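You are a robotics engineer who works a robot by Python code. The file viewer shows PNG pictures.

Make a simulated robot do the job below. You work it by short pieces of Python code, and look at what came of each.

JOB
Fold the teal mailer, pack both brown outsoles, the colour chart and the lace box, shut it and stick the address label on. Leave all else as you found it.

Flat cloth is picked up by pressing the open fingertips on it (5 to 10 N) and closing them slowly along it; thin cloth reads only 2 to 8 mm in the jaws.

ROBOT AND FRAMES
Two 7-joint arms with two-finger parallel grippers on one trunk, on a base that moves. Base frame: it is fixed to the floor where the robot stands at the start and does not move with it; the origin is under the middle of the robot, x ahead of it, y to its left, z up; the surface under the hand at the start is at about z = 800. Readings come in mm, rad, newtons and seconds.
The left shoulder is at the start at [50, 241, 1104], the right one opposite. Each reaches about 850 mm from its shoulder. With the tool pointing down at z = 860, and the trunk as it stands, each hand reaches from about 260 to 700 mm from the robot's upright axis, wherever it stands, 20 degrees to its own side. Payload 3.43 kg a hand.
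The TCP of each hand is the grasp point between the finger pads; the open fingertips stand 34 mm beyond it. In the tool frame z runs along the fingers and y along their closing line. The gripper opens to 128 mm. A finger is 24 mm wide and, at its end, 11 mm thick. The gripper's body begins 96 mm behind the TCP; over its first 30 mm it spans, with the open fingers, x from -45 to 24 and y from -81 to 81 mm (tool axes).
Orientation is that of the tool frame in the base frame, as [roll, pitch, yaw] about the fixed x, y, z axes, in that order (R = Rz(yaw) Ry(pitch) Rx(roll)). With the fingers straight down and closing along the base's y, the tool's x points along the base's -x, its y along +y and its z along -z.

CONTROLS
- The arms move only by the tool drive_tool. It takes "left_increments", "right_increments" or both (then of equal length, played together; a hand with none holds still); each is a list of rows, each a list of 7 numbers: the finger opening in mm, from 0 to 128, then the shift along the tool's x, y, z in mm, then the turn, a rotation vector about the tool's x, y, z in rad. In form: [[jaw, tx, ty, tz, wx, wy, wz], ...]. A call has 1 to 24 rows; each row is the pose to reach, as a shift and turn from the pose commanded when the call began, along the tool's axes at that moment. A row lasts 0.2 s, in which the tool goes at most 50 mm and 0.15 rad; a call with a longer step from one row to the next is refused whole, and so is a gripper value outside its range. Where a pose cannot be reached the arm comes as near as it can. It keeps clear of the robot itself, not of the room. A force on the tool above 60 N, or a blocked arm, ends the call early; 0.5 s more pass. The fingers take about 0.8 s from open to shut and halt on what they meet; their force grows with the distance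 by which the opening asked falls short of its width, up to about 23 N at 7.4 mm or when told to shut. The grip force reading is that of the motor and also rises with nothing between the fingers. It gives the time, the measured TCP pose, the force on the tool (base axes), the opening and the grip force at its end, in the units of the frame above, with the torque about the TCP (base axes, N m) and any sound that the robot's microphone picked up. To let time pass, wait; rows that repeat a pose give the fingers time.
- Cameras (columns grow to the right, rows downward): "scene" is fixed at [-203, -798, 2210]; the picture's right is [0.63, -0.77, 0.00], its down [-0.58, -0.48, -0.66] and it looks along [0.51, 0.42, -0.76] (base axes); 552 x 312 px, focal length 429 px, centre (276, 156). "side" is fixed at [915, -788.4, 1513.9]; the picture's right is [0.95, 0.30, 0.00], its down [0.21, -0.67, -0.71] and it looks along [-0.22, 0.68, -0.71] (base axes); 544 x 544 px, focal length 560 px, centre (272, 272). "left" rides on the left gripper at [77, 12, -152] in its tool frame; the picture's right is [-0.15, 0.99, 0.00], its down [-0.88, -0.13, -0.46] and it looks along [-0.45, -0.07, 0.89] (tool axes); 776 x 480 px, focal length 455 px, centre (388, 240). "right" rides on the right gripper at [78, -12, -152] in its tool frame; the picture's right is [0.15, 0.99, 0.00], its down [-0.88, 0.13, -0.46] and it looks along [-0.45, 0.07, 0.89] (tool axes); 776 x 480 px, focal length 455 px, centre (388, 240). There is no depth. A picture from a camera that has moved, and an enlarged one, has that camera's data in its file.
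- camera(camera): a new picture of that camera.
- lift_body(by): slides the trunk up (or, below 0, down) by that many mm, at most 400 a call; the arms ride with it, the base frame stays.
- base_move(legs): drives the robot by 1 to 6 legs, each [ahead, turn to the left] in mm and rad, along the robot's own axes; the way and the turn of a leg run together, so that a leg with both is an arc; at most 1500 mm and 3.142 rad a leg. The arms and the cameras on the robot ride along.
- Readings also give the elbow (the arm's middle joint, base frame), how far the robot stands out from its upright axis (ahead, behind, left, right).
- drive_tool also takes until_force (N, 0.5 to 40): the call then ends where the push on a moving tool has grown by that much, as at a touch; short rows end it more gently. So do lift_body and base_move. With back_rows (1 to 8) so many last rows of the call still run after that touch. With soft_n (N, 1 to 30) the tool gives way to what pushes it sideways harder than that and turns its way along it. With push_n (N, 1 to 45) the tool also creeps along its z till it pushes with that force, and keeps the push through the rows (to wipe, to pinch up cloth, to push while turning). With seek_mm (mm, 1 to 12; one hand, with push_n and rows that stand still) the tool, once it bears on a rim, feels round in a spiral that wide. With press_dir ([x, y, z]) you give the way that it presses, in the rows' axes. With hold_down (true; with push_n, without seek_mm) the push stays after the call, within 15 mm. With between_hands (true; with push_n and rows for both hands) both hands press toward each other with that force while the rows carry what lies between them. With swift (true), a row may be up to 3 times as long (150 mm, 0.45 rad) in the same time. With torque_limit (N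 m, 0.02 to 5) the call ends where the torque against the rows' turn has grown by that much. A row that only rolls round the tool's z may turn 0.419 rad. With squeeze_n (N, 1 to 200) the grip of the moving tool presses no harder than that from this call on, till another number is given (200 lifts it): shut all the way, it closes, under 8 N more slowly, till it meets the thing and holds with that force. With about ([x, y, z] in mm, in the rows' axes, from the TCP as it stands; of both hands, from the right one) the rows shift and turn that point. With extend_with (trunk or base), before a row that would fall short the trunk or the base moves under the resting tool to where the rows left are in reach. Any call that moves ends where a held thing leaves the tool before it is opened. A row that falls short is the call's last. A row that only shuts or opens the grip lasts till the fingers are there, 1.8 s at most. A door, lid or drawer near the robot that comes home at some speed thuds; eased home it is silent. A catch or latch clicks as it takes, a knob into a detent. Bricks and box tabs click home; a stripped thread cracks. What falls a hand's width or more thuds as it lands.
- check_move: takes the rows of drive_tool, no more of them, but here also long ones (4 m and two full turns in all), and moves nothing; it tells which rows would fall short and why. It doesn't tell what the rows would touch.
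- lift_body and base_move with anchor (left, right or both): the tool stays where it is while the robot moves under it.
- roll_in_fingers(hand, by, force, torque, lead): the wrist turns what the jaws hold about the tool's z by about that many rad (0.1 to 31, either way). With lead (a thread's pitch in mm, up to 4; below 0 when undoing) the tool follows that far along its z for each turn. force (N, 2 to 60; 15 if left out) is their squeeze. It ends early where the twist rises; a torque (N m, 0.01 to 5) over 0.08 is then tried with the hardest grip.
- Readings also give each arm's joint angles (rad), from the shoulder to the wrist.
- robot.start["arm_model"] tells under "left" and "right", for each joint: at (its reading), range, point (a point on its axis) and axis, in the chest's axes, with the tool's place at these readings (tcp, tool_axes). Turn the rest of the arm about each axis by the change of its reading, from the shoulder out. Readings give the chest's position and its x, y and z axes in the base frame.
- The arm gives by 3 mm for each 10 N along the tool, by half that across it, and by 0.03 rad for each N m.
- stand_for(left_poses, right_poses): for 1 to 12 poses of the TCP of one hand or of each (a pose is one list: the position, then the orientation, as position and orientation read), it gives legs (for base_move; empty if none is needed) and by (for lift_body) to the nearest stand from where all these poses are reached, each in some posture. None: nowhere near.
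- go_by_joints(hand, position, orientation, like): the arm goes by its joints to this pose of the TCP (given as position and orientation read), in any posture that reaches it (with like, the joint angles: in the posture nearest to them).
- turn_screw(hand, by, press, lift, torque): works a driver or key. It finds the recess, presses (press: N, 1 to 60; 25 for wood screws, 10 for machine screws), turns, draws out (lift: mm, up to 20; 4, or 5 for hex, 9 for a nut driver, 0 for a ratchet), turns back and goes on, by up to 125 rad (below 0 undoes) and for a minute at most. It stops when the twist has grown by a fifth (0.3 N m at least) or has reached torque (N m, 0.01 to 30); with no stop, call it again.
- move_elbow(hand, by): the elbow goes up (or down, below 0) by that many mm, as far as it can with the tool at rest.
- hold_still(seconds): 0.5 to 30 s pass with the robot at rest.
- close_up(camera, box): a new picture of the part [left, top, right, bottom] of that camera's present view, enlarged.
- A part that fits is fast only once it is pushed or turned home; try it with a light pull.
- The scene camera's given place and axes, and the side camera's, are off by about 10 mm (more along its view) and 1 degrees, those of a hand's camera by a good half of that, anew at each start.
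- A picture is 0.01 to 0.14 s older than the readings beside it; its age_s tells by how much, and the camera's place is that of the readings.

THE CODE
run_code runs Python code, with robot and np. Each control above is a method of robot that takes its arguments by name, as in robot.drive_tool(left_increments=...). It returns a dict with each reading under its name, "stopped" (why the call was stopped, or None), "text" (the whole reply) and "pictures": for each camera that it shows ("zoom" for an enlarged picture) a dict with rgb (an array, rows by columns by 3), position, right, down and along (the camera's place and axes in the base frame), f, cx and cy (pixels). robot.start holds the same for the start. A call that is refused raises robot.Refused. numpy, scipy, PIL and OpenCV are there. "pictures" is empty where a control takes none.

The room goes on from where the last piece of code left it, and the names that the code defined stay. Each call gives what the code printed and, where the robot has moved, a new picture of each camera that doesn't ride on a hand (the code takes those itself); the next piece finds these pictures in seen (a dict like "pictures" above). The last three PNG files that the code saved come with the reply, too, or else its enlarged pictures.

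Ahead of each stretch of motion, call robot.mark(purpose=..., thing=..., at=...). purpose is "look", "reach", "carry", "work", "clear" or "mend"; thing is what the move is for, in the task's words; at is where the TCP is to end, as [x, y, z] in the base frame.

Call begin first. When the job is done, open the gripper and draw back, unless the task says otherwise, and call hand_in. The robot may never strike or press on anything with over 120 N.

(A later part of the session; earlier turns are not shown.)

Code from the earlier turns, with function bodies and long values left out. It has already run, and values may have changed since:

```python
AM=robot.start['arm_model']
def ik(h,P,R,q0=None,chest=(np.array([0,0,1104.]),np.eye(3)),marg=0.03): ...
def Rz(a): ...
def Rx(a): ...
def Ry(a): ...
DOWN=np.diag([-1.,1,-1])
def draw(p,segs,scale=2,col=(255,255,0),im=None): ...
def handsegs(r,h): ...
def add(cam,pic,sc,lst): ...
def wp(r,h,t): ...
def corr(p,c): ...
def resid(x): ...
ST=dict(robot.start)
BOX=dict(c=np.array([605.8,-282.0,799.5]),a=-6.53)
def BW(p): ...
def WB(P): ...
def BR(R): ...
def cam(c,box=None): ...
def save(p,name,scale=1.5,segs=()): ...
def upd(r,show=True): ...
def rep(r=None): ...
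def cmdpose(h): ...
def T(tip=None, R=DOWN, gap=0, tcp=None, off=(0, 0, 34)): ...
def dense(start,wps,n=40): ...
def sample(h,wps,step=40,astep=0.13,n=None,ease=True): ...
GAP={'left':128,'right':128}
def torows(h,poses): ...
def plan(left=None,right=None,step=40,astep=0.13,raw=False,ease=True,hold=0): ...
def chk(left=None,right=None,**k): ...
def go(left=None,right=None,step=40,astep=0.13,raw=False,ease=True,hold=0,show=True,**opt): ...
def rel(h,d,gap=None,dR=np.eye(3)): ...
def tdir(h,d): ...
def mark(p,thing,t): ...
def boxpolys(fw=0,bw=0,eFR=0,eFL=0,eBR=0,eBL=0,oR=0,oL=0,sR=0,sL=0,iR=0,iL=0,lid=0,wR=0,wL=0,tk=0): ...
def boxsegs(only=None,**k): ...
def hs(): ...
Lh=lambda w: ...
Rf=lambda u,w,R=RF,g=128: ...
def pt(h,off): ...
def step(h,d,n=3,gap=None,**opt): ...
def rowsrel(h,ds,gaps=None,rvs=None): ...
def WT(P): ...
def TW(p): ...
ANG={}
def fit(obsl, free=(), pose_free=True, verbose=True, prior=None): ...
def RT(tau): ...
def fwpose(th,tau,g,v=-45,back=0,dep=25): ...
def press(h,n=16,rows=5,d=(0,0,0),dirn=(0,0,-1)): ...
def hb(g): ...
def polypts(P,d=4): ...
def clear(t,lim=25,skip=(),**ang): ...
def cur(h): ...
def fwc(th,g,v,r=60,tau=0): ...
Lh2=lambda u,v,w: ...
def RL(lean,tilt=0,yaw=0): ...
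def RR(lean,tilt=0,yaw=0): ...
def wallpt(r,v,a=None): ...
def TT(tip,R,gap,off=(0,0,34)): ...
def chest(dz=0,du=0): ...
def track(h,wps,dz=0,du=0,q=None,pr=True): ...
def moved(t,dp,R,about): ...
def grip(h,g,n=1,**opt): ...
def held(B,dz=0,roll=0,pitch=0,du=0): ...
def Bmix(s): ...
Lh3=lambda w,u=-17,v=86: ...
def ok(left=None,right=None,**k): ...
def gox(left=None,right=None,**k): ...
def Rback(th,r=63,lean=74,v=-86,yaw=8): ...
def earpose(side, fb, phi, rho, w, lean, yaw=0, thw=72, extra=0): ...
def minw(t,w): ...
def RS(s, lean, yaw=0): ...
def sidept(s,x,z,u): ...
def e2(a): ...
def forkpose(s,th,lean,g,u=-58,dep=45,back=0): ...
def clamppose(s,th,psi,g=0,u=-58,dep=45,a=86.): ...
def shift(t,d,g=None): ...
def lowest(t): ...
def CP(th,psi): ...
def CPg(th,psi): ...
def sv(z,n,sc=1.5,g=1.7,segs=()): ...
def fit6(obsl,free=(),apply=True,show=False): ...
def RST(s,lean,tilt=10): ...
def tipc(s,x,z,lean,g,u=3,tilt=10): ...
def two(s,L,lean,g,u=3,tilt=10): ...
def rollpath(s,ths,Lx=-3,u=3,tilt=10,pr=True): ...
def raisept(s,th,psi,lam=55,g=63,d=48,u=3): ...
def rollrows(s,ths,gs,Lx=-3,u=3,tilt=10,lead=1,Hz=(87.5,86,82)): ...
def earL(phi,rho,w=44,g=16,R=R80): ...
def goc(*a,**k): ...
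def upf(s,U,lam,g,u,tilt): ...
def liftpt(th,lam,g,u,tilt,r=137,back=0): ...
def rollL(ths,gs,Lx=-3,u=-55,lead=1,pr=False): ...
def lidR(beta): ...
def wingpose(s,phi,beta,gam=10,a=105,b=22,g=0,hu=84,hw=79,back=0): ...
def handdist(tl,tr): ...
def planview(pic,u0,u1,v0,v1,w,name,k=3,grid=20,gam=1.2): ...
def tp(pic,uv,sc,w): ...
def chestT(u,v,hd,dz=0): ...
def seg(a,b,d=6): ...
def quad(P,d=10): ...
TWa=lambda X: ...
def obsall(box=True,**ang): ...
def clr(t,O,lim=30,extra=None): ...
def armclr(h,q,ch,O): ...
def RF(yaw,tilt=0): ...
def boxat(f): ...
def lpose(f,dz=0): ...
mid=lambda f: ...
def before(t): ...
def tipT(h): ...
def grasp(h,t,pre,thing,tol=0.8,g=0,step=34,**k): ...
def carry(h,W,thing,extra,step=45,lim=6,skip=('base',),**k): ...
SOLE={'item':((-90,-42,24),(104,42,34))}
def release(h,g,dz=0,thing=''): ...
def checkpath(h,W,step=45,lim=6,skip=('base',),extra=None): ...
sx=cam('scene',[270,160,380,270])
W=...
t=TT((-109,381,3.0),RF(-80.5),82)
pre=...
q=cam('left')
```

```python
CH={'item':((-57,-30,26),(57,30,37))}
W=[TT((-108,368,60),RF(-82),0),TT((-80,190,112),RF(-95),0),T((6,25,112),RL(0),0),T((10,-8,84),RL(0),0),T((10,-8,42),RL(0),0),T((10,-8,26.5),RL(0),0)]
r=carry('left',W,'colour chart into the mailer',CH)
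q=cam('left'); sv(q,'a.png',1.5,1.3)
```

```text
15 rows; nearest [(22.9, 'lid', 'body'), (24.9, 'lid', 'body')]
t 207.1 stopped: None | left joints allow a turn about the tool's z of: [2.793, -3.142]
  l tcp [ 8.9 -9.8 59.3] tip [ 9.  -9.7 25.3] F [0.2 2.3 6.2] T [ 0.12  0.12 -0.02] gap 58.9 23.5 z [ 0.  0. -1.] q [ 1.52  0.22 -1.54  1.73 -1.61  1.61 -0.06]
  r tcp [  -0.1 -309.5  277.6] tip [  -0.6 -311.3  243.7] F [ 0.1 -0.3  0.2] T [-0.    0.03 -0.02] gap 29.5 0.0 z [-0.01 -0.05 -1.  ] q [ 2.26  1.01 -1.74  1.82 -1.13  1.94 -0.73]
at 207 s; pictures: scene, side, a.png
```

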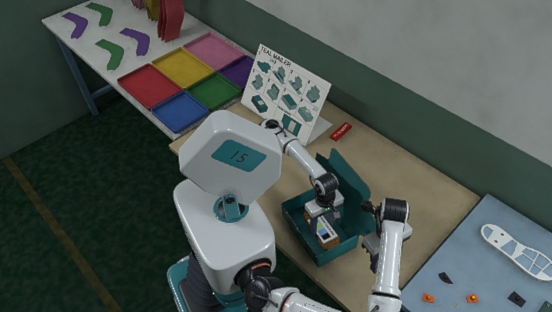

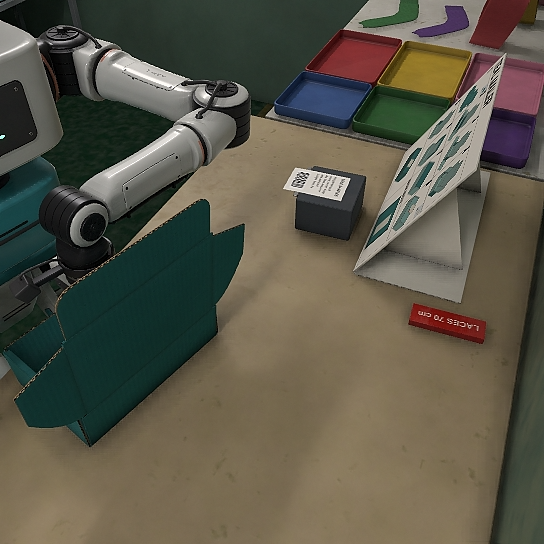

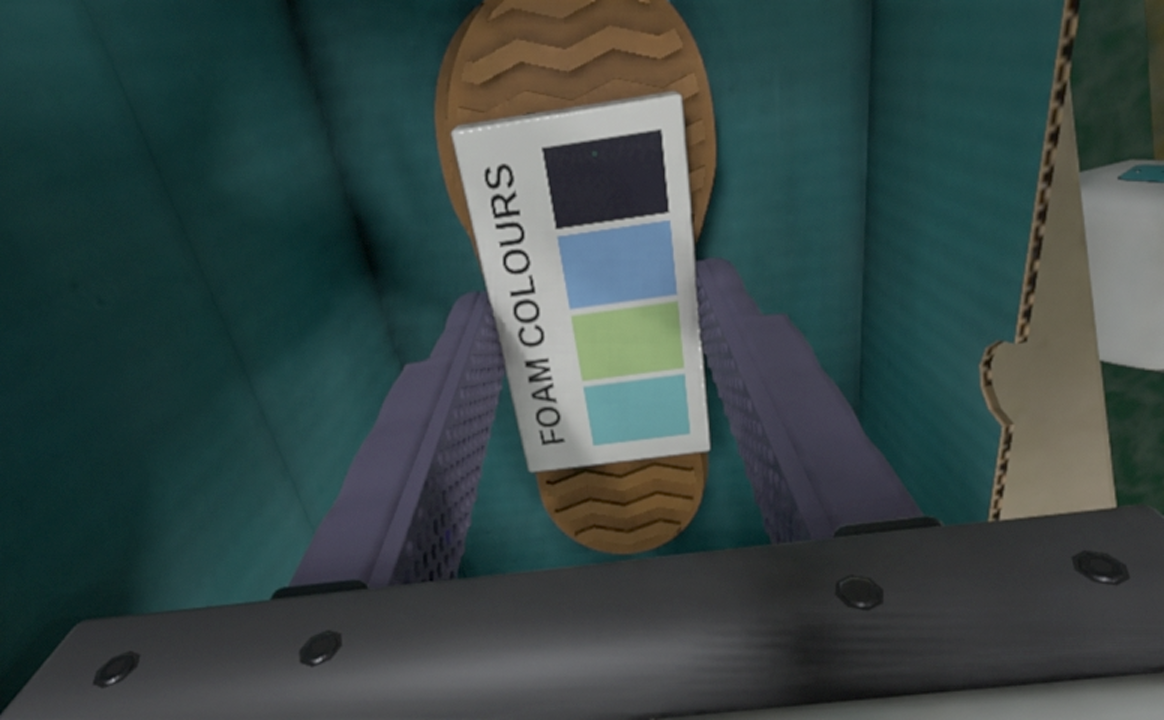

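```python
tau=33; tl=TT((374,188.3,2+12*np.sin(np.radians(tau))),RF(17,tau),66)
pre=[T((9,-8,70),RL(0),76),T((0,50,114),RL(0),76),TT((-50,150,125),RF(-82,3),70),TT((60,178,118),RF(-40,12),66),TT((200,168,95),RF(-2,24),66),TT((310,170,62),RF(15,32),66),TT((358,184,36),RF(17,tau),66)]
pl=plan(left=pre+[tl],step=45,astep=0.14)['left']; O={n:X for n,X in obsall().items() if n!='base'}; ch=chest(); qq=np.array(ST['left_joint angles'])
for t in pl:
    qq,e=ik('left',t[0],t[1],qq,ch); print(WT(t[0]+34*t[1][:,2]).round(),round(e,1),clr(t,O,30)[:2],armclr('left',qq,ch,O))
chk(left=pre+[tl],step=45,astep=0.14)
```

```text
[-56. -91.  47.] 0.0 [(26.2, 'lid', 'body')] ([(59, 'tuck', 'fore'), (81, 'lid', 'fore')], array([-16., 206., 297.]))
[-54. -77.  80.] 0.0 [] ([(69, 'tuck', 'fore'), (105, 'lid', 'fore')], array([-16., 219., 313.]))
[-50. -42. 106.] 0.0 [] ([(86, 'tuck', 'fore'), (126, 'lid', 'fore')], array([-16., 252., 325.]))
[-49.  -1. 116.] 0.0 [] ([(100, 'tuck', 'fore'), (142, 'lid', 'fore')], array([-22., 295., 327.]))
[-50.  43. 119.] 0.0 [] ([(116, 'tuck', 'fore'), (154, 'lid', 'fore')], array([-34., 342., 325.]))
[-50.  87. 121.] 0.0 [] ([(140, 'tuck', 'fore'), (171, 'lid', 'fore')], array([-55., 389., 322.]))
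[-50. 130. 124.] 0.0 [] ([(172, 'tuck', 'fore'), (196, 'wL', 'fore')], array([-85., 432., 319.]))
[-39. 153. 124.] 0.0 [] ([(188, 'tuck', 'fore'), (203, 'wL', 'fore')], array([-105.,  454.,  316.]))
[-19. 158. 123.] 0.0 [] ([(189, 'tuck', 'fore'), (200, 'wL', 'fore')], array([-111.,  460.,  314.]))
[  1. 163. 122.] 0.0 [] ([(190, 'tuck', 'fore'), (197, 'wL', 'fore')], array([-115.,  465.,  313.]))
[ 22. 168. 120.] 0.0 [] ([(192, 'tuck', 'fore'), (195, 'wL', 'fore')], array([-119.,  468.,  311.]))
[ 42. 173. 119.] 0.0 [] ([(193, 'wL', 'fore'), (194, 'tuck', 'fore')], array([-121.,  470.,  310.]))
[ 63. 178. 117.] 0.0 [] ([(191, 'wL', 'fore'), (195, 'tuck', 'fore')], array([-121.,  470.,  309.]))
[ 91. 175. 113.] 0.0 [] ([(179, 'wL', 'fore'), (185, 'tuck', 'fore')], array([-113.,  463.,  307.]))
[119. 173. 108.] 0.0 [] ([(166, 'wL', 'fore'), (174, 'tuck', 'fore')], array([-104.,  455.,  305.]))
[147. 171. 104.] 0.0 [] ([(152, 'wL', 'fore'), (161, 'tuck', 'fore')], array([-95., 445., 303.]))
[175. 169.  99.] 0.0 [] ([(138, 'wL', 'fore'), (149, 'tuck', 'fore')], array([-84., 433., 300.]))
[203. 168.  94.] 0.0 [] ([(123, 'wL', 'fore'), (136, 'tuck', 'fore')], array([-73., 418., 298.]))
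[247. 169.  81.] 0.0 [] ([(104, 'wL', 'fore'), (123, 'tuck', 'fore')], array([-58., 394., 292.]))
[290. 170.  68.] 0.0 [] ([(94, 'wL', 'fore'), (120, 'tuck', 'fore')], array([-43., 365., 286.]))
[331. 176.  51.] 0.0 [] ([(97, 'wL', 'fore'), (137, 'tuck', 'fore')], array([-32., 337., 278.]))
[364. 186.  26.] 0.0 [(16.7, 'sign', 'body')] ([(102, 'wL', 'fore'), (109, 'sign', 'fore')], array([-25., 311., 267.]))
[374. 188.   9.] 0.0 [(17.2, 'sign', 'body')] ([(95, 'sign', 'fore'), (101, 'wL', 'fore')], array([-24., 299., 260.]))
23 rows: every row is in reach
at 207 s; pictures: scene, side
```

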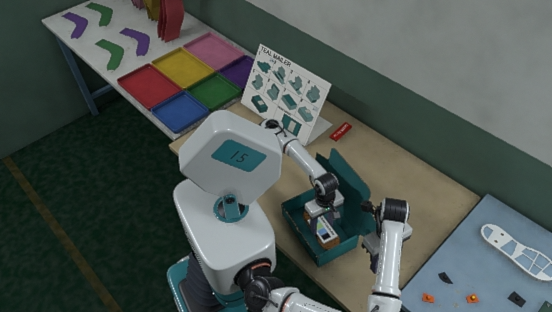

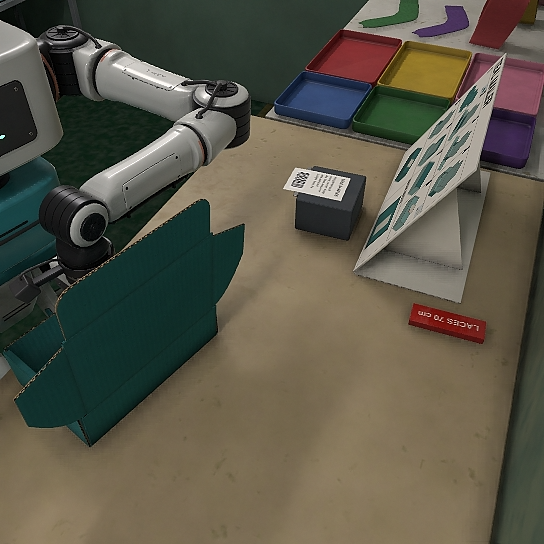

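```python
release('left',76)
mark('reach','lace box',tl)
goc(left=pre,step=45,astep=0.14); print(tipT('left'),WT(ST['left_elbow']))
q=cam('left'); sv(q,'a.png',1.5,1.1); planview(q,290,480,120,290,12.5,'b.png',k=4,gam=1.1,grid=10)
sx=cam('scene',[270,160,380,270]); sv(sx,'c.png',2,1.3)
```

```text
released at [  8.8 -10.   25.3] 76.1 [0.3, -0.2, 0.1] None
t 213.0 stopped: None | left joints allow a turn about the tool's z of: [4.189, -2.094]
  l tcp [321.1 356.   64. ] tip [336.6 365.9  35.4] F [ 0.   0.2 -0.4] T [0.03 0.   0.05] gap 67.4 0.0 z [ 0.46  0.29 -0.84] q [ 1.48  0.59 -1.5   1.01 -2.14  1.25  1.07]
  r tcp [   0.3 -309.6  277.5] tip [  -0.2 -311.4  243.6] F [-0.9 -0.5 -0.7] T [-0.01  0.02  0.  ] gap 29.5 0.0 z [-0.01 -0.05 -1.  ] q [ 2.27  1.01 -1.73  1.81 -1.12  1.95 -0.73]
[357.8 186.3  35.4] [-26.08 314.88 268.5 ]
at 213 s; pictures: scene, side, a.png, b.png, c.png
```

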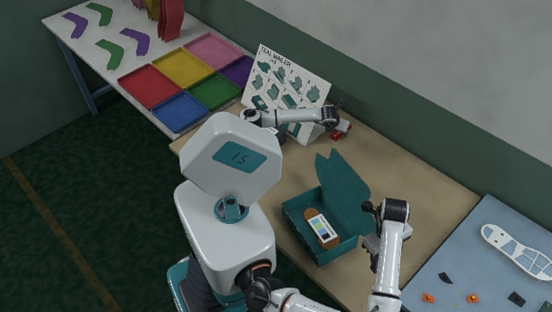

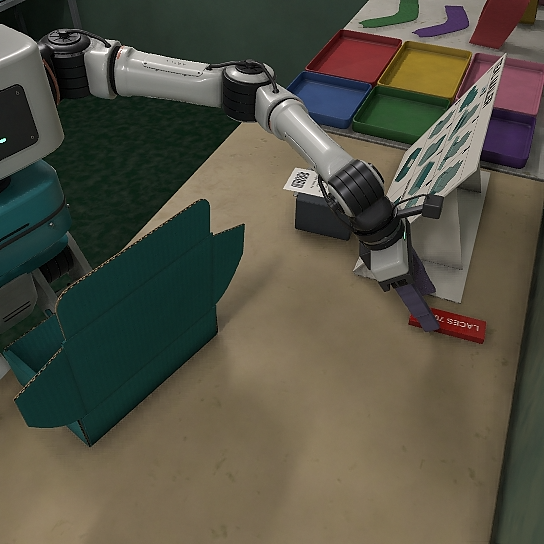

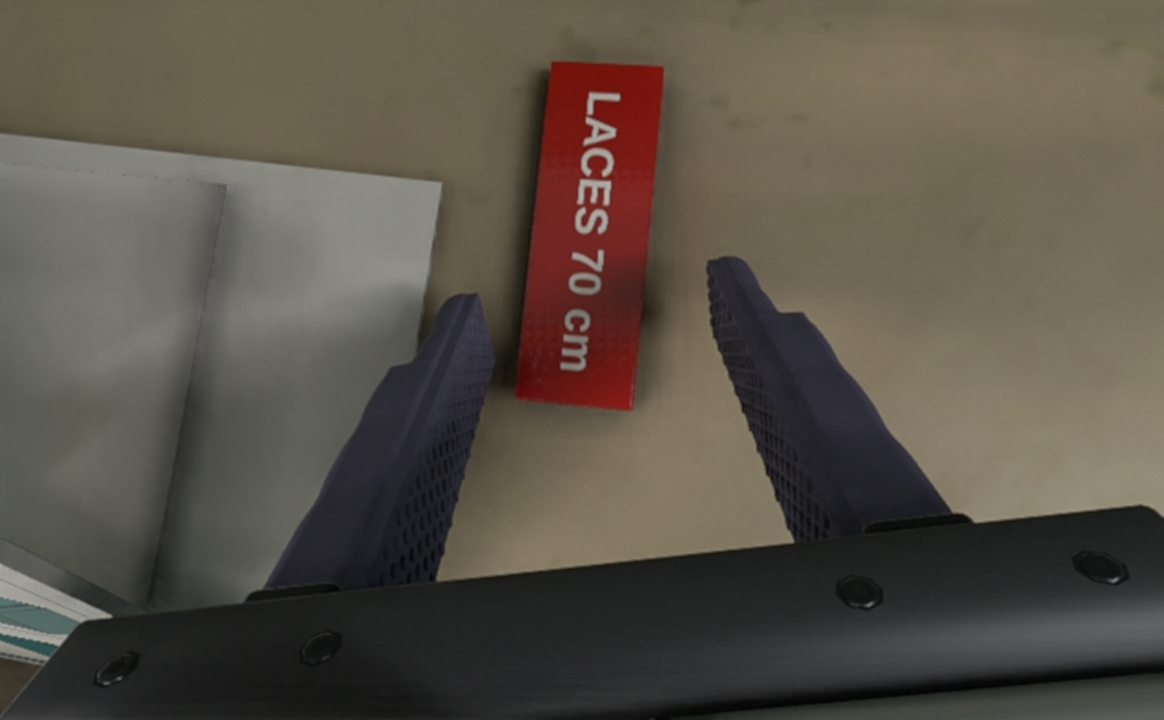

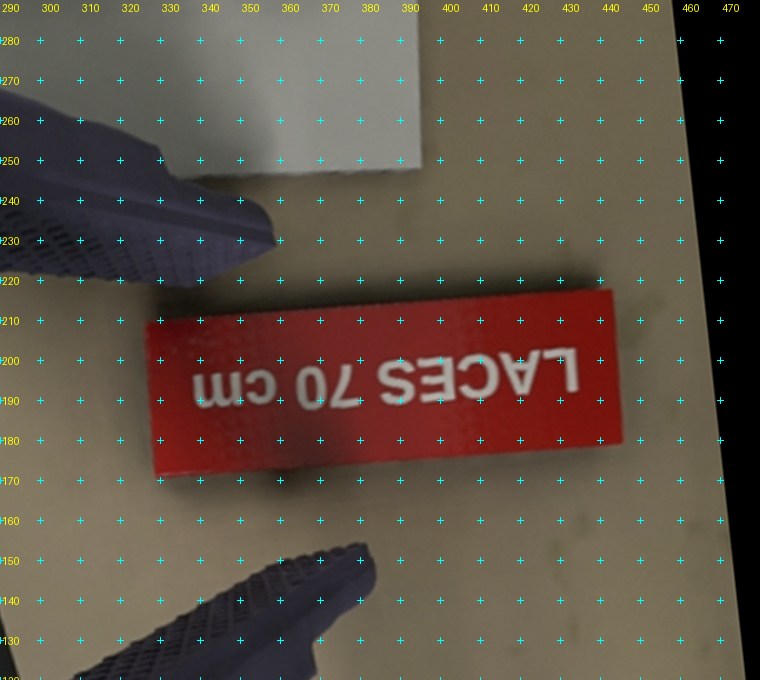

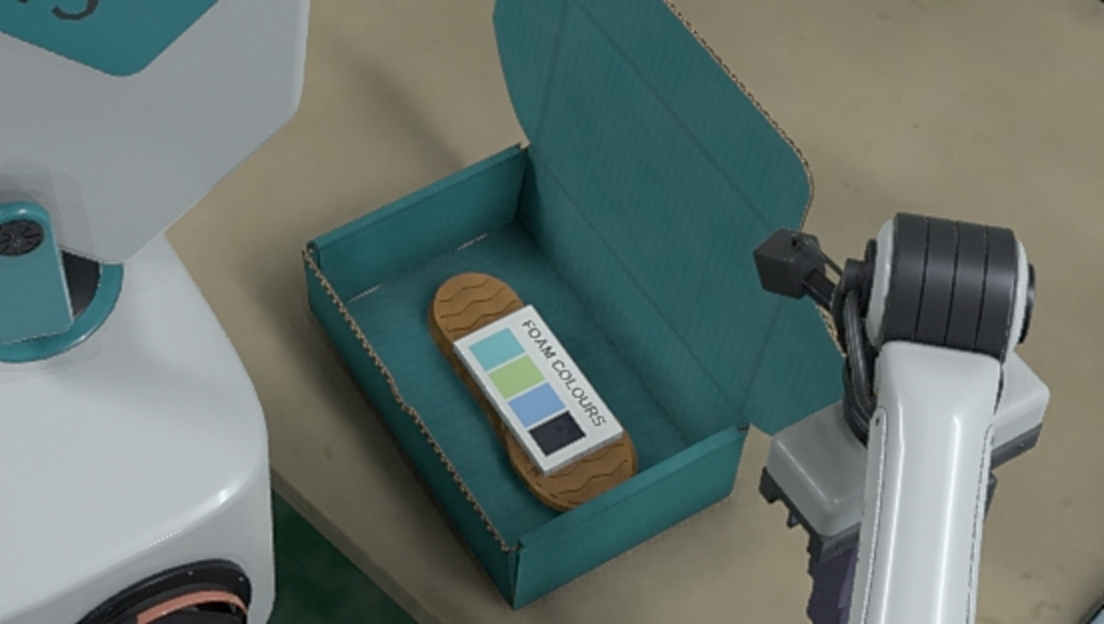

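```python
tl=TT((375,192,1.5+12*np.sin(np.radians(tau))),RF(19,tau),66)
print(clr(tl,obsall(),30))
grasp('left',tl,[],'lace box',step=14,tol=1.5)
q=cam('left'); sv(q,'a.png',1.5,1.1)
```

```text
[(16.2, 'sign', 'body')]
at [376.8 189.6   8.3] [0.0, 1.0, -0.4]
held [377.3 188.1   8. ] gap 38.2 22.8 F [-0.4, 0.1, -0.4] None
at 215 s; pictures: scene, side, a.png
```

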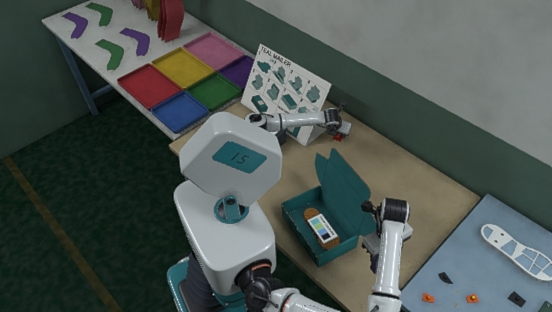

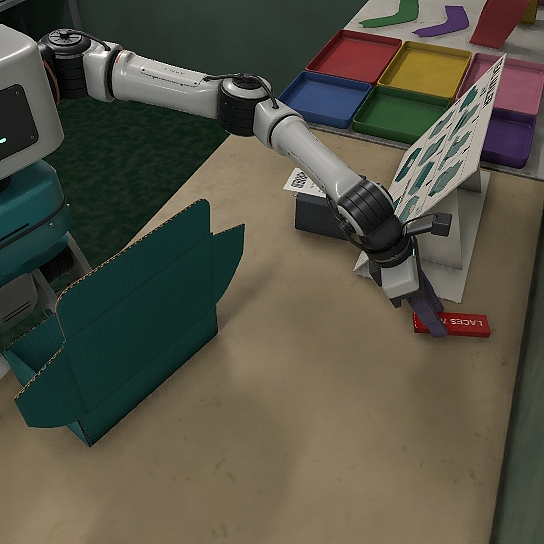

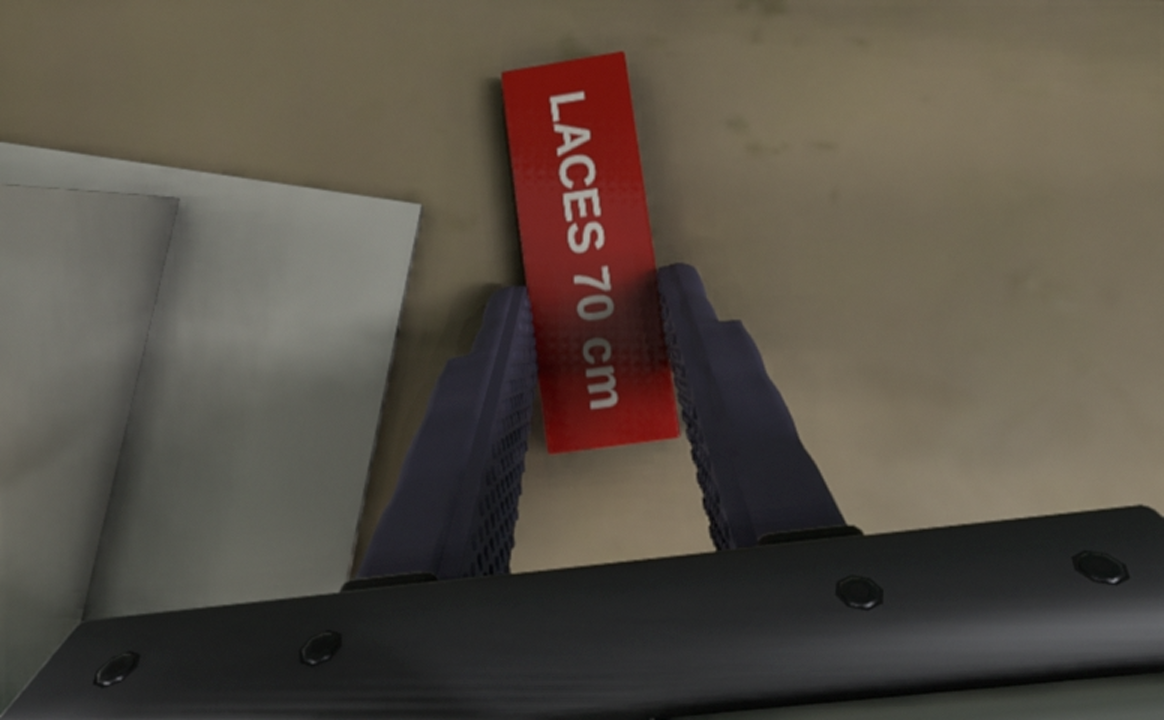

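```python
LB={'item':((-48,-20,0),(66,20,80))}
W=[TT((350,180,45),RF(17,tau),0),TT((290,166,72),RF(12,tau),0),TT((180,160,100),RF(-8,tau),0),TT((50,150,120),RF(-50,tau),0),TT((-45,70,126),RF(-92,tau),0),T((7,22,116),RL(tau),0),T((9,2,86),RL(tau),0),T((9,2,54),RL(tau),0),T((9,2,40.5),RL(tau),0)]
pl=plan(left=W,step=45,astep=0.14)['left']; O=obsall(); qq=np.array(ST['left_joint angles']); ch=chest(); o=[]
for t in pl:
    qq,e=ik('left',t[0],t[1],qq,ch); o.append(armclr('left',qq,ch,O)[0][0][0])
print(o)
r=carry('left',W,'lace box into the mailer',LB)
q=cam('left'); sv(q,'a.png',1.5,1.3)
```

```text
[100, 96, 85, 89, 108, 133, 153, 172, 191, 208, 224, 223, 220, 215, 209, 200, 180, 147, 106, 74, 62, 60]
22 rows; nearest [(-7.9, 'oL', 'item'), (-4.4, 'iL', 'item'), (-1.7, 'eFL', 'item'), (-0.5, 'iL', 'item')]
Traceback (most recent call last):
  File "code121", line 7, in <module>
    r=carry('left',W,'lace box into the mailer',LB)
  File "code113", line 4, in carry
    assert not worst or worst[0][0]>lim
           ^^^^^^^^^^^^^^^^^^^^^^^^^^^^
AssertionError
at 215 s; pictures: none, as the robot has not moved
```

```python
c,s=np.cos(np.radians(tau)),np.sin(np.radians(tau))
LB={'item%d'%i:((d*c-11,-20,34+d*s-9),(d*c+11,20,34+d*s+12)) for i,d in enumerate(range(-42,70,15))}
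r=carry('left',W,'lace box into the mailer',LB)
q=cam('left'); sv(q,'a.png',1.5,1.3)
```

```text
22 rows; nearest [(1.2, 'wL', 'item7'), (6.1, 'wL', 'item7'), (14.7, 'wL', 'item6'), (17.7, 'wL', 'item7')]
Traceback (most recent call last):
  File "code122", line 3, in <module>
    r=carry('left',W,'lace box into the mailer',LB)
  File "code113", line 4, in carry
    assert not worst or worst[0][0]>lim
           ^^^^^^^^^^^^^^^^^^^^^^^^^^^^
AssertionError
at 215 s; pictures: none, as the robot has not moved
```

```python
W[2]=TT((170,172,100),RF(-6,tau),0); W[3]=TT((30,180,120),RF(-48,tau),0); W[4]=TT((-55,85,126),RF(-92,tau),0)
r=carry('left',W,'lace box into the mailer',LB,lim=12)
q=cam('left'); sv(q,'a.png',1.5,1.3)
```

```text
22 rows; nearest [(19.7, 'sign', 'body'), (22.1, 'lid', 'body'), (24.3, 'lid', 'body'), (24.7, 'iL', 'item1')]
t 220.3 stopped: None | left joints allow a turn about the tool's z of: [2.618, -3.316]
  l tcp [ 8.2 21.2 67.9] tip [ 8.3  2.3 39.6] F [0.6 0.8 7.6] T [-0.25  0.15 -0.01] gap 38.2 23.1 z [ 0.   -0.56 -0.83] q [ 1.42  0.75 -1.5   2.03 -1.5   1.02 -0.35]
  r tcp [  -0.3 -309.9  277.6] tip [  -0.8 -311.7  243.7] F [ 0.5 -0.4  1.3] T [ 0.03 -0.01 -0.03] gap 29.5 0.1 z [-0.01 -0.05 -1.  ] q [ 2.28  1.01 -1.75  1.82 -1.12  1.94 -0.73]
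at 220 s; pictures: scene, side, a.png
```

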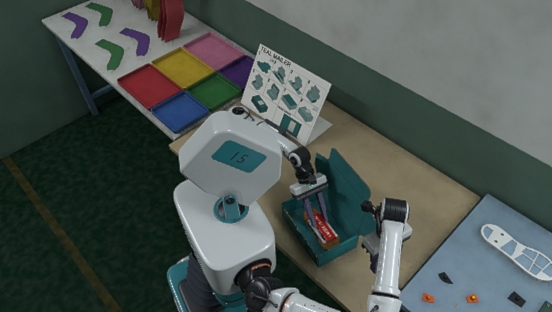

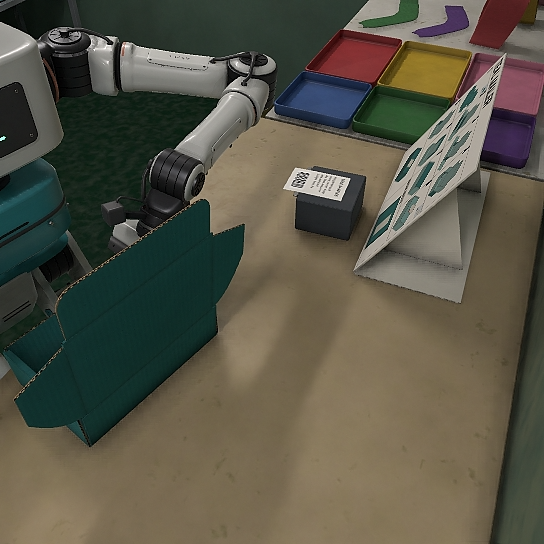

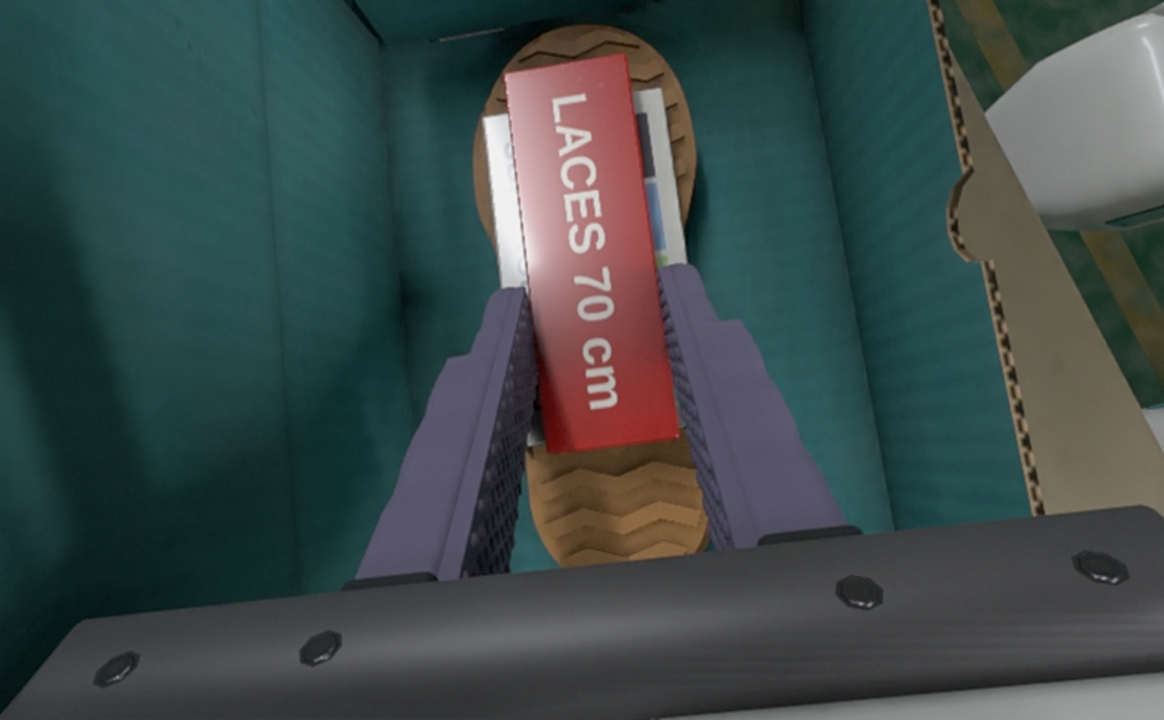

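```python
def chestB(dist,dz): return (BW((-dist,-4,304+dz)),Rz(BOX['a']))
def lims(h,q):
    lo,hi=np.array(AM[h]['range']).T; return [i+1 for i in range(7) if min(q[i]-lo[i],hi[i]-q[i])<0.08]
def RH(yaw,pitch=0,roll=1):  # horizontal hand, jaws closing vertically; roll=+1: camera to the hand's right
    return Rz(yaw)@Ry(pitch)@Rx(90*roll)@Ry(-90)@Rz(180)@DOWN
print(RH(0).round(1))
for dist in (470,500,530):
  for dz in (0,60,120):
    ch=chestB(dist,dz); o=[]
    for h,s in(('left',1),('right',-1)):
        q=np.array(ST[h+'_joint angles'])
        seq=[wingpose(s,0,96,0,back=60)]+[wingpose(s,ph,be,0) for ph,be in((0,96),(45,90),(95,80),(95,50))+(((92,40),(92,30),(92,20)) if s>0 else ())]
        for w in seq:
            q,e=ik(h,w[0],w[1],q,ch); o.append('%.0f%s'%(e,lims(h,q) or ''))
        o.append('|')
    for roll in(1,-1):
        q=np.array(ST['left_joint angles'])
        for w in (TT((40,385,73),RH(-35,0,roll),20),T((-45,-8,97),Ry(10)@RH(-40,0,roll),0)):
            q,e=ik('left',w[0],w[1],q,ch); o.append('%.0f%s'%(e,lims('left',q) or ''))
    print(dist,dz,' '.join(o))
```

```text
[[ 0. -0.  1.]
 [-1. -0.  0.]
 [ 0. -1. -0.]]
470 0 0[6] 0 0 0 0 0[4] 17[4, 5, 6] 11[4, 5, 6] | 0[6] 0 0 0 0 | 0 0 0[3] 0
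470 60 0 0 0 0 0 0[4] 0[4, 5] 8[3, 5] | 0 0 0 0 0 | 0 0 0 0
470 120 0 0 0 0 0 0[5] 3[3, 5] 24[3, 5] | 0 0 0 0 0 | 0 0 0 0
500 0 8[6] 7[4, 6] 41[4, 6] 84[4, 6] 201[2, 4] 0 0[4, 5] 0[4, 5] | 9[6] 0 0 0 0 | 0 0 0 0
500 60 0 0 0 0 0 0 0[5] 10[3, 5] | 0 0 0 0 0 | 0 0 0 0
500 120 0 0 0 0 0 0[5] 3[3, 5] 24[3, 5] | 0 0 0 0 0 | 0 0 0 0
530 0 27 12 22[4] 65[4] 183[2, 4] 0 0 0[5] | 28 13 21[4] 63[4] 0 | 0 0 0 0
530 60 16 4 30[4] 73[4] 188[2, 4] 0 0[5] 11[3, 5] | 16 5 29[4] 71[4] 0 | 0 0 0 0
530 120 8 0 34[4] 76[4] 188[2, 4] 0[5] 3[3, 5] 25[3, 5] | 9 1 33[4] 75[4] 0 | 0 0 0 0
at 220 s; pictures: none, as the robot has not moved
```

```python
release('left',58,2.5)
HU,HW=87.9,78.8
preL=wingpose(1,0,96,0,g=32,hu=HU,hw=HW,back=66); preR=wingpose(-1,0,96,0,g=32,hu=HU,hw=HW,back=66)
WL=[T((8,16,82),RL(31),58),T((14,70,160),RL(20),46),T((48,128,240),RL(6),32),T((88,139,253),RL(1,-4),32),preL]
WR=[T((50,-220,256),RR(0,-3),32),preR]
checkpath('left',WL,lim=8); checkpath('right',WR,lim=8)
mark('reach','teal mailer: lid wings',preL)
goc(left=WL,right=WR,step=40)
sx=cam('scene',[270,130,390,270]); sv(sx,'c.png',2,1.3)
```

```text
released at [ 8.5  3.4 40.7] 57.6 [0.0, -0.3, 0.6] None
8 rows; nearest [(13.7, 'tuck', 'r2'), (15.7, 'tuck', 'f2'), (19.6, 'lid', 'f2')]
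6 rows; nearest [(20.8, 'tuck', 'r1'), (20.8, 'tuck', 'r2'), (22.6, 'tuck', 'f1')]
t 223.8 stopped: None | left joints allow a turn about the tool's z of: [2.269, -4.014] / right joints allow a turn about the tool's z of: [4.014, -2.269]
  l tcp [109.2 140.3 283.6] tip [105.7 140.3 249.8] F [ 0.9  0.5 -0.8] T [ 0.02 -0.    0.02] gap 32.3 0.0 z [-0.1  -0.   -0.99] q [ 2.08  0.39 -1.69  1.18 -1.08  1.89 -0.73]
  r tcp [ 107.4 -139.3  284. ] tip [ 104.1 -139.3  250.2] F [-1.3 -0.2  0.2] T [-0.01  0.01 -0.01] gap 31.9 0.0 z [-0.1   0.   -0.99] q [ 2.13  0.37 -1.78  1.18 -1.01  1.84 -0.74]
at 224 s; pictures: scene, side, c.png
```

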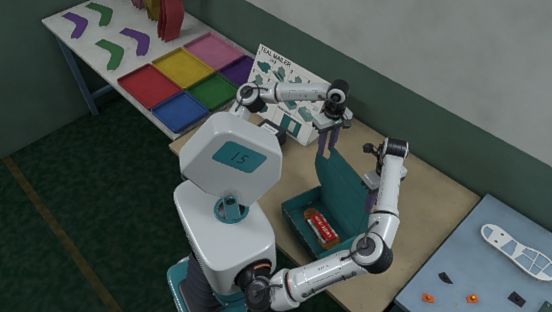

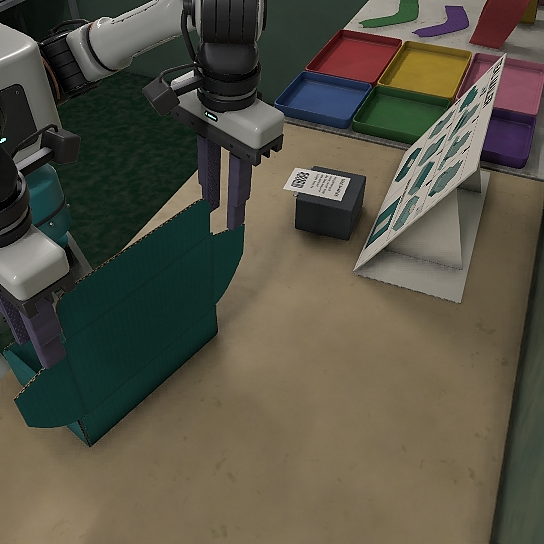

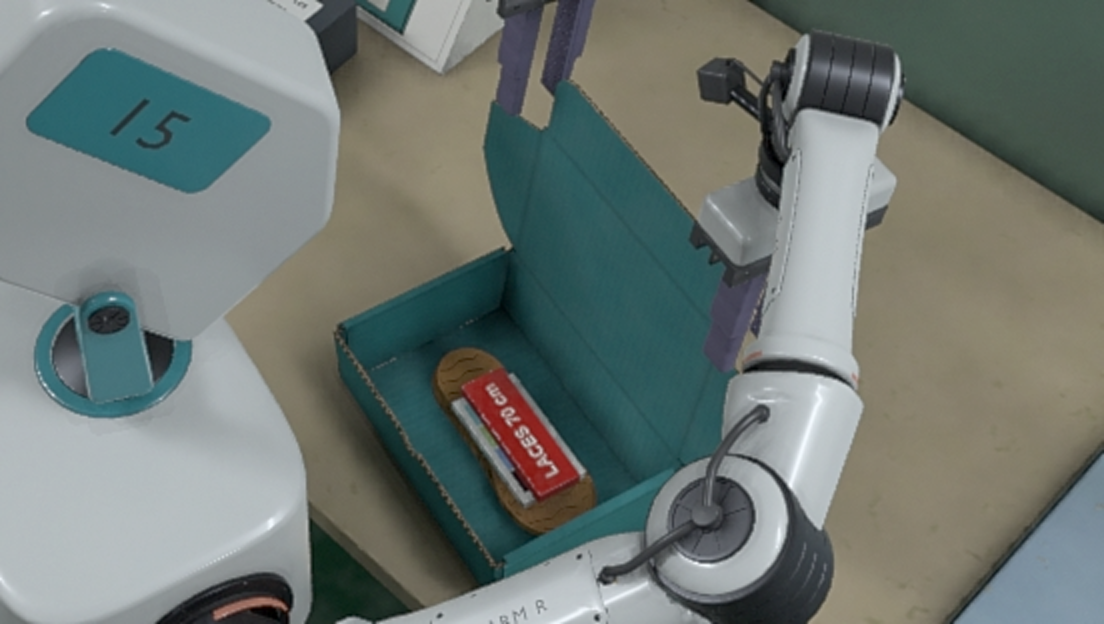

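```python
mark('reach','teal mailer: lid wings',preL)
r=upd(robot.lift_body(by=55,anchor='both'))
if not r['stopped']: r=upd(robot.base_move(legs=[[-92,0]],anchor='both'))
print(WB(ST['chest position']))
q=cam('left'); r_=cam('right'); sg=boxsegs(['lid','tuck','wL','wR'],**ANG)
sv(q,'a.png',1.5,1.3,sg); sv(r_,'b.png',1.5,1.3,sg)
```

```text
t 225.4 stopped: None | 
  l tcp [109.6 140.4 283.3] tip [106.1 140.3 249.5] F [-0.6 -0.2  0.6] T [-0.02  0.02  0.  ] gap 32.3 0.1 z [-0.1  -0.   -0.99] q [ 2.01  0.44 -1.73  1.3  -1.11  1.78 -0.7 ]
  r tcp [ 107.3 -139.3  284.4] tip [ 104.  -139.3  250.6] F [-0.5 -0.6  0.4] T [0.01 0.01 0.01] gap 31.9 0.1 z [-0.1   0.   -0.99] q [ 2.07  0.41 -1.82  1.31 -1.05  1.72 -0.7 ]
t 228.0 stopped: None | 
  l tcp [109.2 138.5 282.8] tip [105.6 138.4 249. ] F [-0.4  0.5  0.1] T [ 0.01  0.   -0.04] gap 32.3 0.1 z [-0.1  -0.   -0.99] q [ 1.92  0.12 -1.76  0.58 -1.21  1.87 -1.09]
  r tcp [ 107.4 -139.4  284. ] tip [ 104.1 -139.4  250.2] F [-0.6 -0.3  0.2] T [0.01 0.   0.  ] gap 31.9 0.1 z [-0.1  -0.   -0.99] q [ 1.94  0.11 -1.83  0.61 -1.13  1.84 -1.07]
[-477.94   -3.3   347.2 ]
at 228 s; pictures: scene, side, a.png, b.png
```

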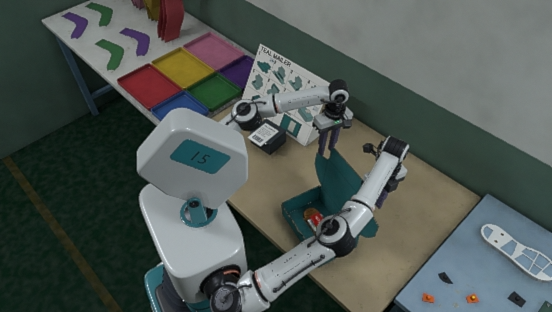

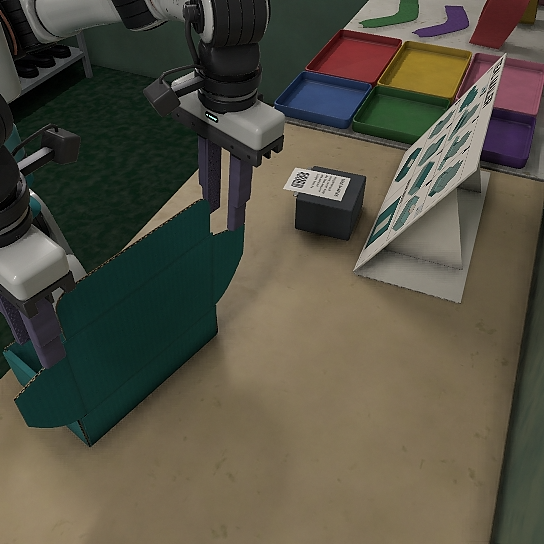

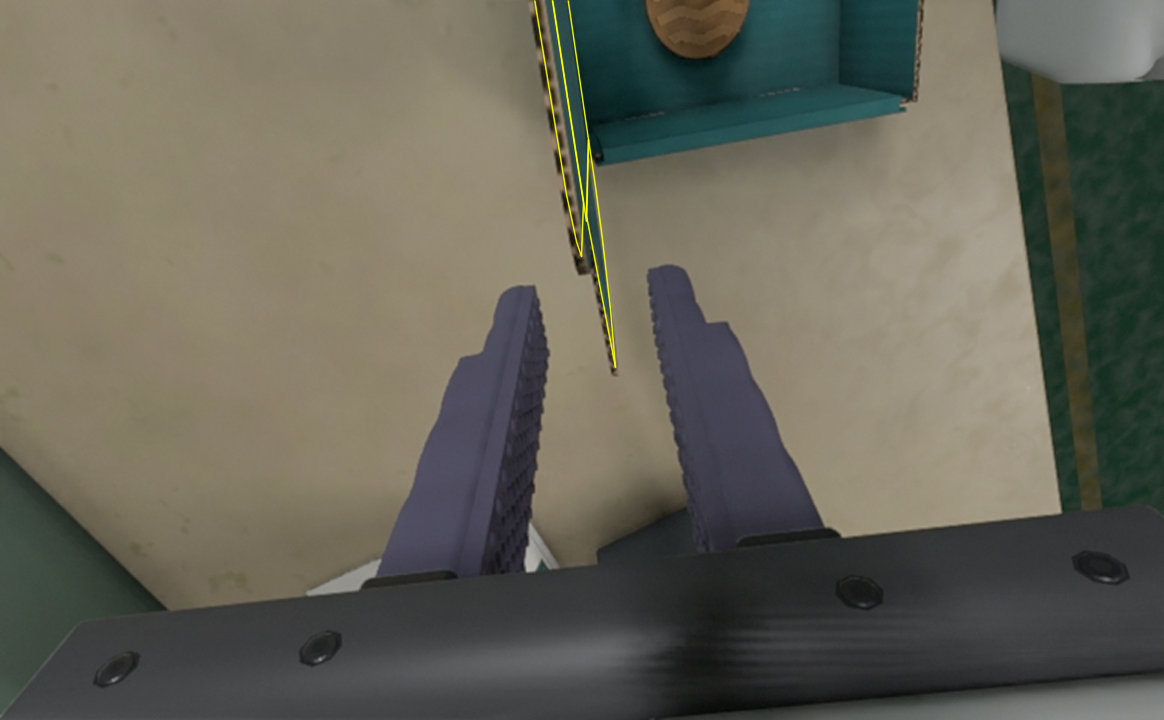

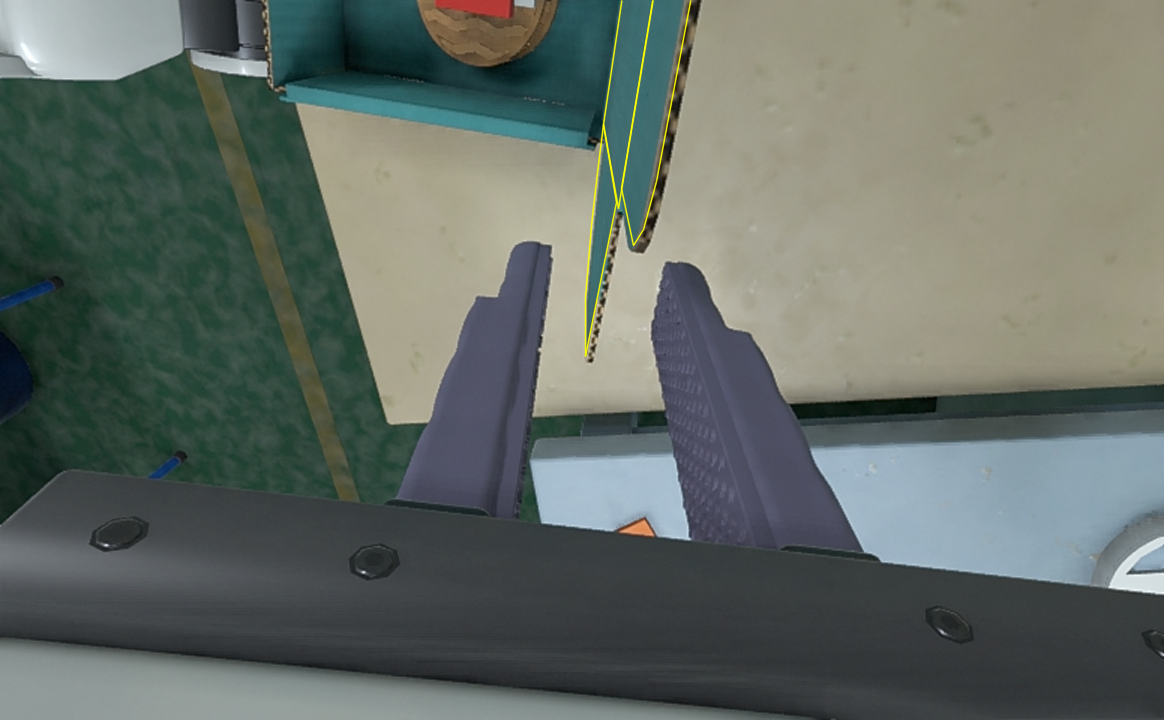

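```python
def huf(be): return np.interp(be,[74,94],[82.5,HU])
def wp(s,ph,be,g=0,**k): return wingpose(s,ph,be,0,g=g,hu=huf(be),hw=HW,**k)
def lidang(be,ph=96,tk=0): bw=90-np.degrees(np.arcsin((huf(be)-82.5)/77.5)); return dict(bw=bw,lid=180-be-bw,wL=ph,wR=ph,tk=tk)
seqF=[(ph,96) for ph in (4,10,17.5,25,32.5,40,47.5,55,62.5,70,77.5)]+[(85,95),(91,92),(95,87),(96,81),(96,74),(96,67),(95,60),(94,54),(93,50)]
for ph,be in seqF[::3]+seqF[-1:]:
    print(ph,be,clear(wp(1,ph,be,3),14,skip=('wL',),**lidang(be,ph))[:3],handdist(wp(1,ph,be),wp(-1,ph,be))[0])
chk(left=[wp(1,0,96,32)]+[wp(1,*a) for a in seqF]+[wp(1,91,b) for b in(40,30,20)],right=[wp(-1,0,96,32)]+[wp(-1,*a) for a in seqF]+[wp(-1,93,50)]*3,raw=True)
```

```text
4 96 [(7.2, 'lid', 'r1'), (7.2, 'lid', 'r2'), (10.1, 'lid', 'f1')] (78.8, 'cam', 'cam')
25 96 [(7.2, 'lid', 'r1'), (7.2, 'lid', 'r2'), (10.1, 'lid', 'f1')] (71.5, 'cam', 'cam')
47.5 96 [(7.2, 'lid', 'r1'), (7.2, 'lid', 'r2'), (10.1, 'lid', 'f1')] (87.7, 'cam', 'cam')
70 96 [(7.2, 'lid', 'r1'), (7.2, 'lid', 'r2'), (9.0, 'tuck', 'r1')] (114.8, 'body', 'body')
91 92 [(6.7, 'lid', 'r1'), (6.7, 'tuck', 'r1'), (7.2, 'lid', 'r2')] (107.0, 'body', 'body')
96 74 [(5.2, 'lid', 'r1'), (5.2, 'tuck', 'r1'), (7.2, 'lid', 'r2')] (99.7, 'body', 'body')
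94 54 [(5.9, 'lid', 'r1'), (5.9, 'tuck', 'r1'), (7.3, 'lid', 'r2')] (102.5, 'body', 'body')
93 50 [(6.2, 'lid', 'r1'), (6.2, 'tuck', 'r1'), (7.3, 'lid', 'r2')] (104.0, 'body', 'body')
24 rows: every row is in reach
at 228 s; pictures: scene, side
```

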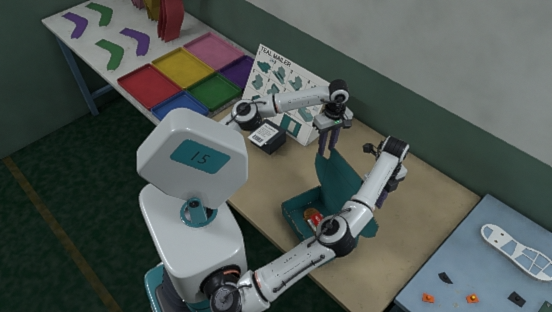

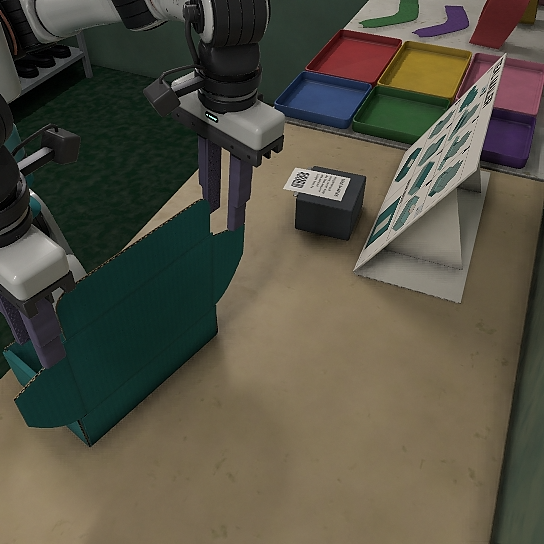

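```python
def tuckpose(s,tau,gam=75,rho=30,vt=80,be=96,g=0,back=0):
    L=Ry(be); H=np.array([huf(be),0,HW]); K=Ry(-tau); R=L@K@Ry(-90)@(RL(gam) if s>0 else RR(gam))
    return T(H+L@(np.array([-157,0,0])+K@np.array([-rho,s*vt,0]))-R[:,2]*back,R,g)
def wp(s,ph,be,g=0,**k): return wingpose(s,ph,be,15,a=88,b=51,g=g,hu=huf(be),hw=HW,**k)
WR1=[T((110,-150,268),Ry(6)@RR(30),32),tuckpose(-1,0,g=32,back=52),tuckpose(-1,0,g=32)]
WL1=[wp(1,0,96,32,back=58),wp(1,0,96,32)]
TK=[tuckpose(-1,t) for t in np.linspace(0,106,15)[1:]]
WR2=[tuckpose(-1,104,g=36,back=48),T((84,-175,240),Ry(-45)@RR(50),36),wp(-1,0,96,32,back=66),wp(-1,0,96,32)]
for t in plan(right=WR1)['right']: print(clear(t,12,**lidang(96,0))[:2],end=' ')
print()
for t,a in zip(TK[::3],np.linspace(0,106,15)[1:][::3]): print(clear(t,14,skip=('tuck',),**lidang(96,0,a))[:2],end=' ')
print()
for ph,be in seqF[8::2]+seqF[-1:]: print(ph,be,[clear(wp(1,ph,be,3),14,skip=('wL',),**lidang(be,ph,tk))[:2] for tk in(52,62)])
chk(right=WR1+TK[2::3]+TK[-1:]+WR2+[wp(-1,*a) for a in seqF[3::3]+seqF[-1:]],raw=True)
chk(left=WL1+[wp(1,*a) for a in seqF],raw=True)
```

```text
[] [] [] [] [] [] [] [] [] [] [] [] [] 
[] [] [] [] [] 
62.5 96 [[], []]
77.5 96 [[], [(11.7, 'tuck', 'r1')]]
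91 92 [[(10.9, 'tuck', 'r1')], [(2.5, 'tuck', 'r1'), (13.4, 'tuck', 'r2')]]
96 81 [[(8.0, 'tuck', 'r1')], [(0.1, 'tuck', 'r1'), (9.3, 'tuck', 'r2')]]
96 67 [[(8.0, 'tuck', 'r1')], [(0.1, 'tuck', 'r1'), (9.3, 'tuck', 'r2')]]
94 54 [[(9.1, 'tuck', 'r1')], [(0.7, 'tuck', 'r1'), (11.0, 'tuck', 'r2')]]
93 50 [[(9.8, 'tuck', 'r1')], [(1.3, 'tuck', 'r1'), (11.9, 'tuck', 'r2')]]
19 rows: every row is in reach
22 rows: every row is in reach
at 228 s; pictures: scene, side
```

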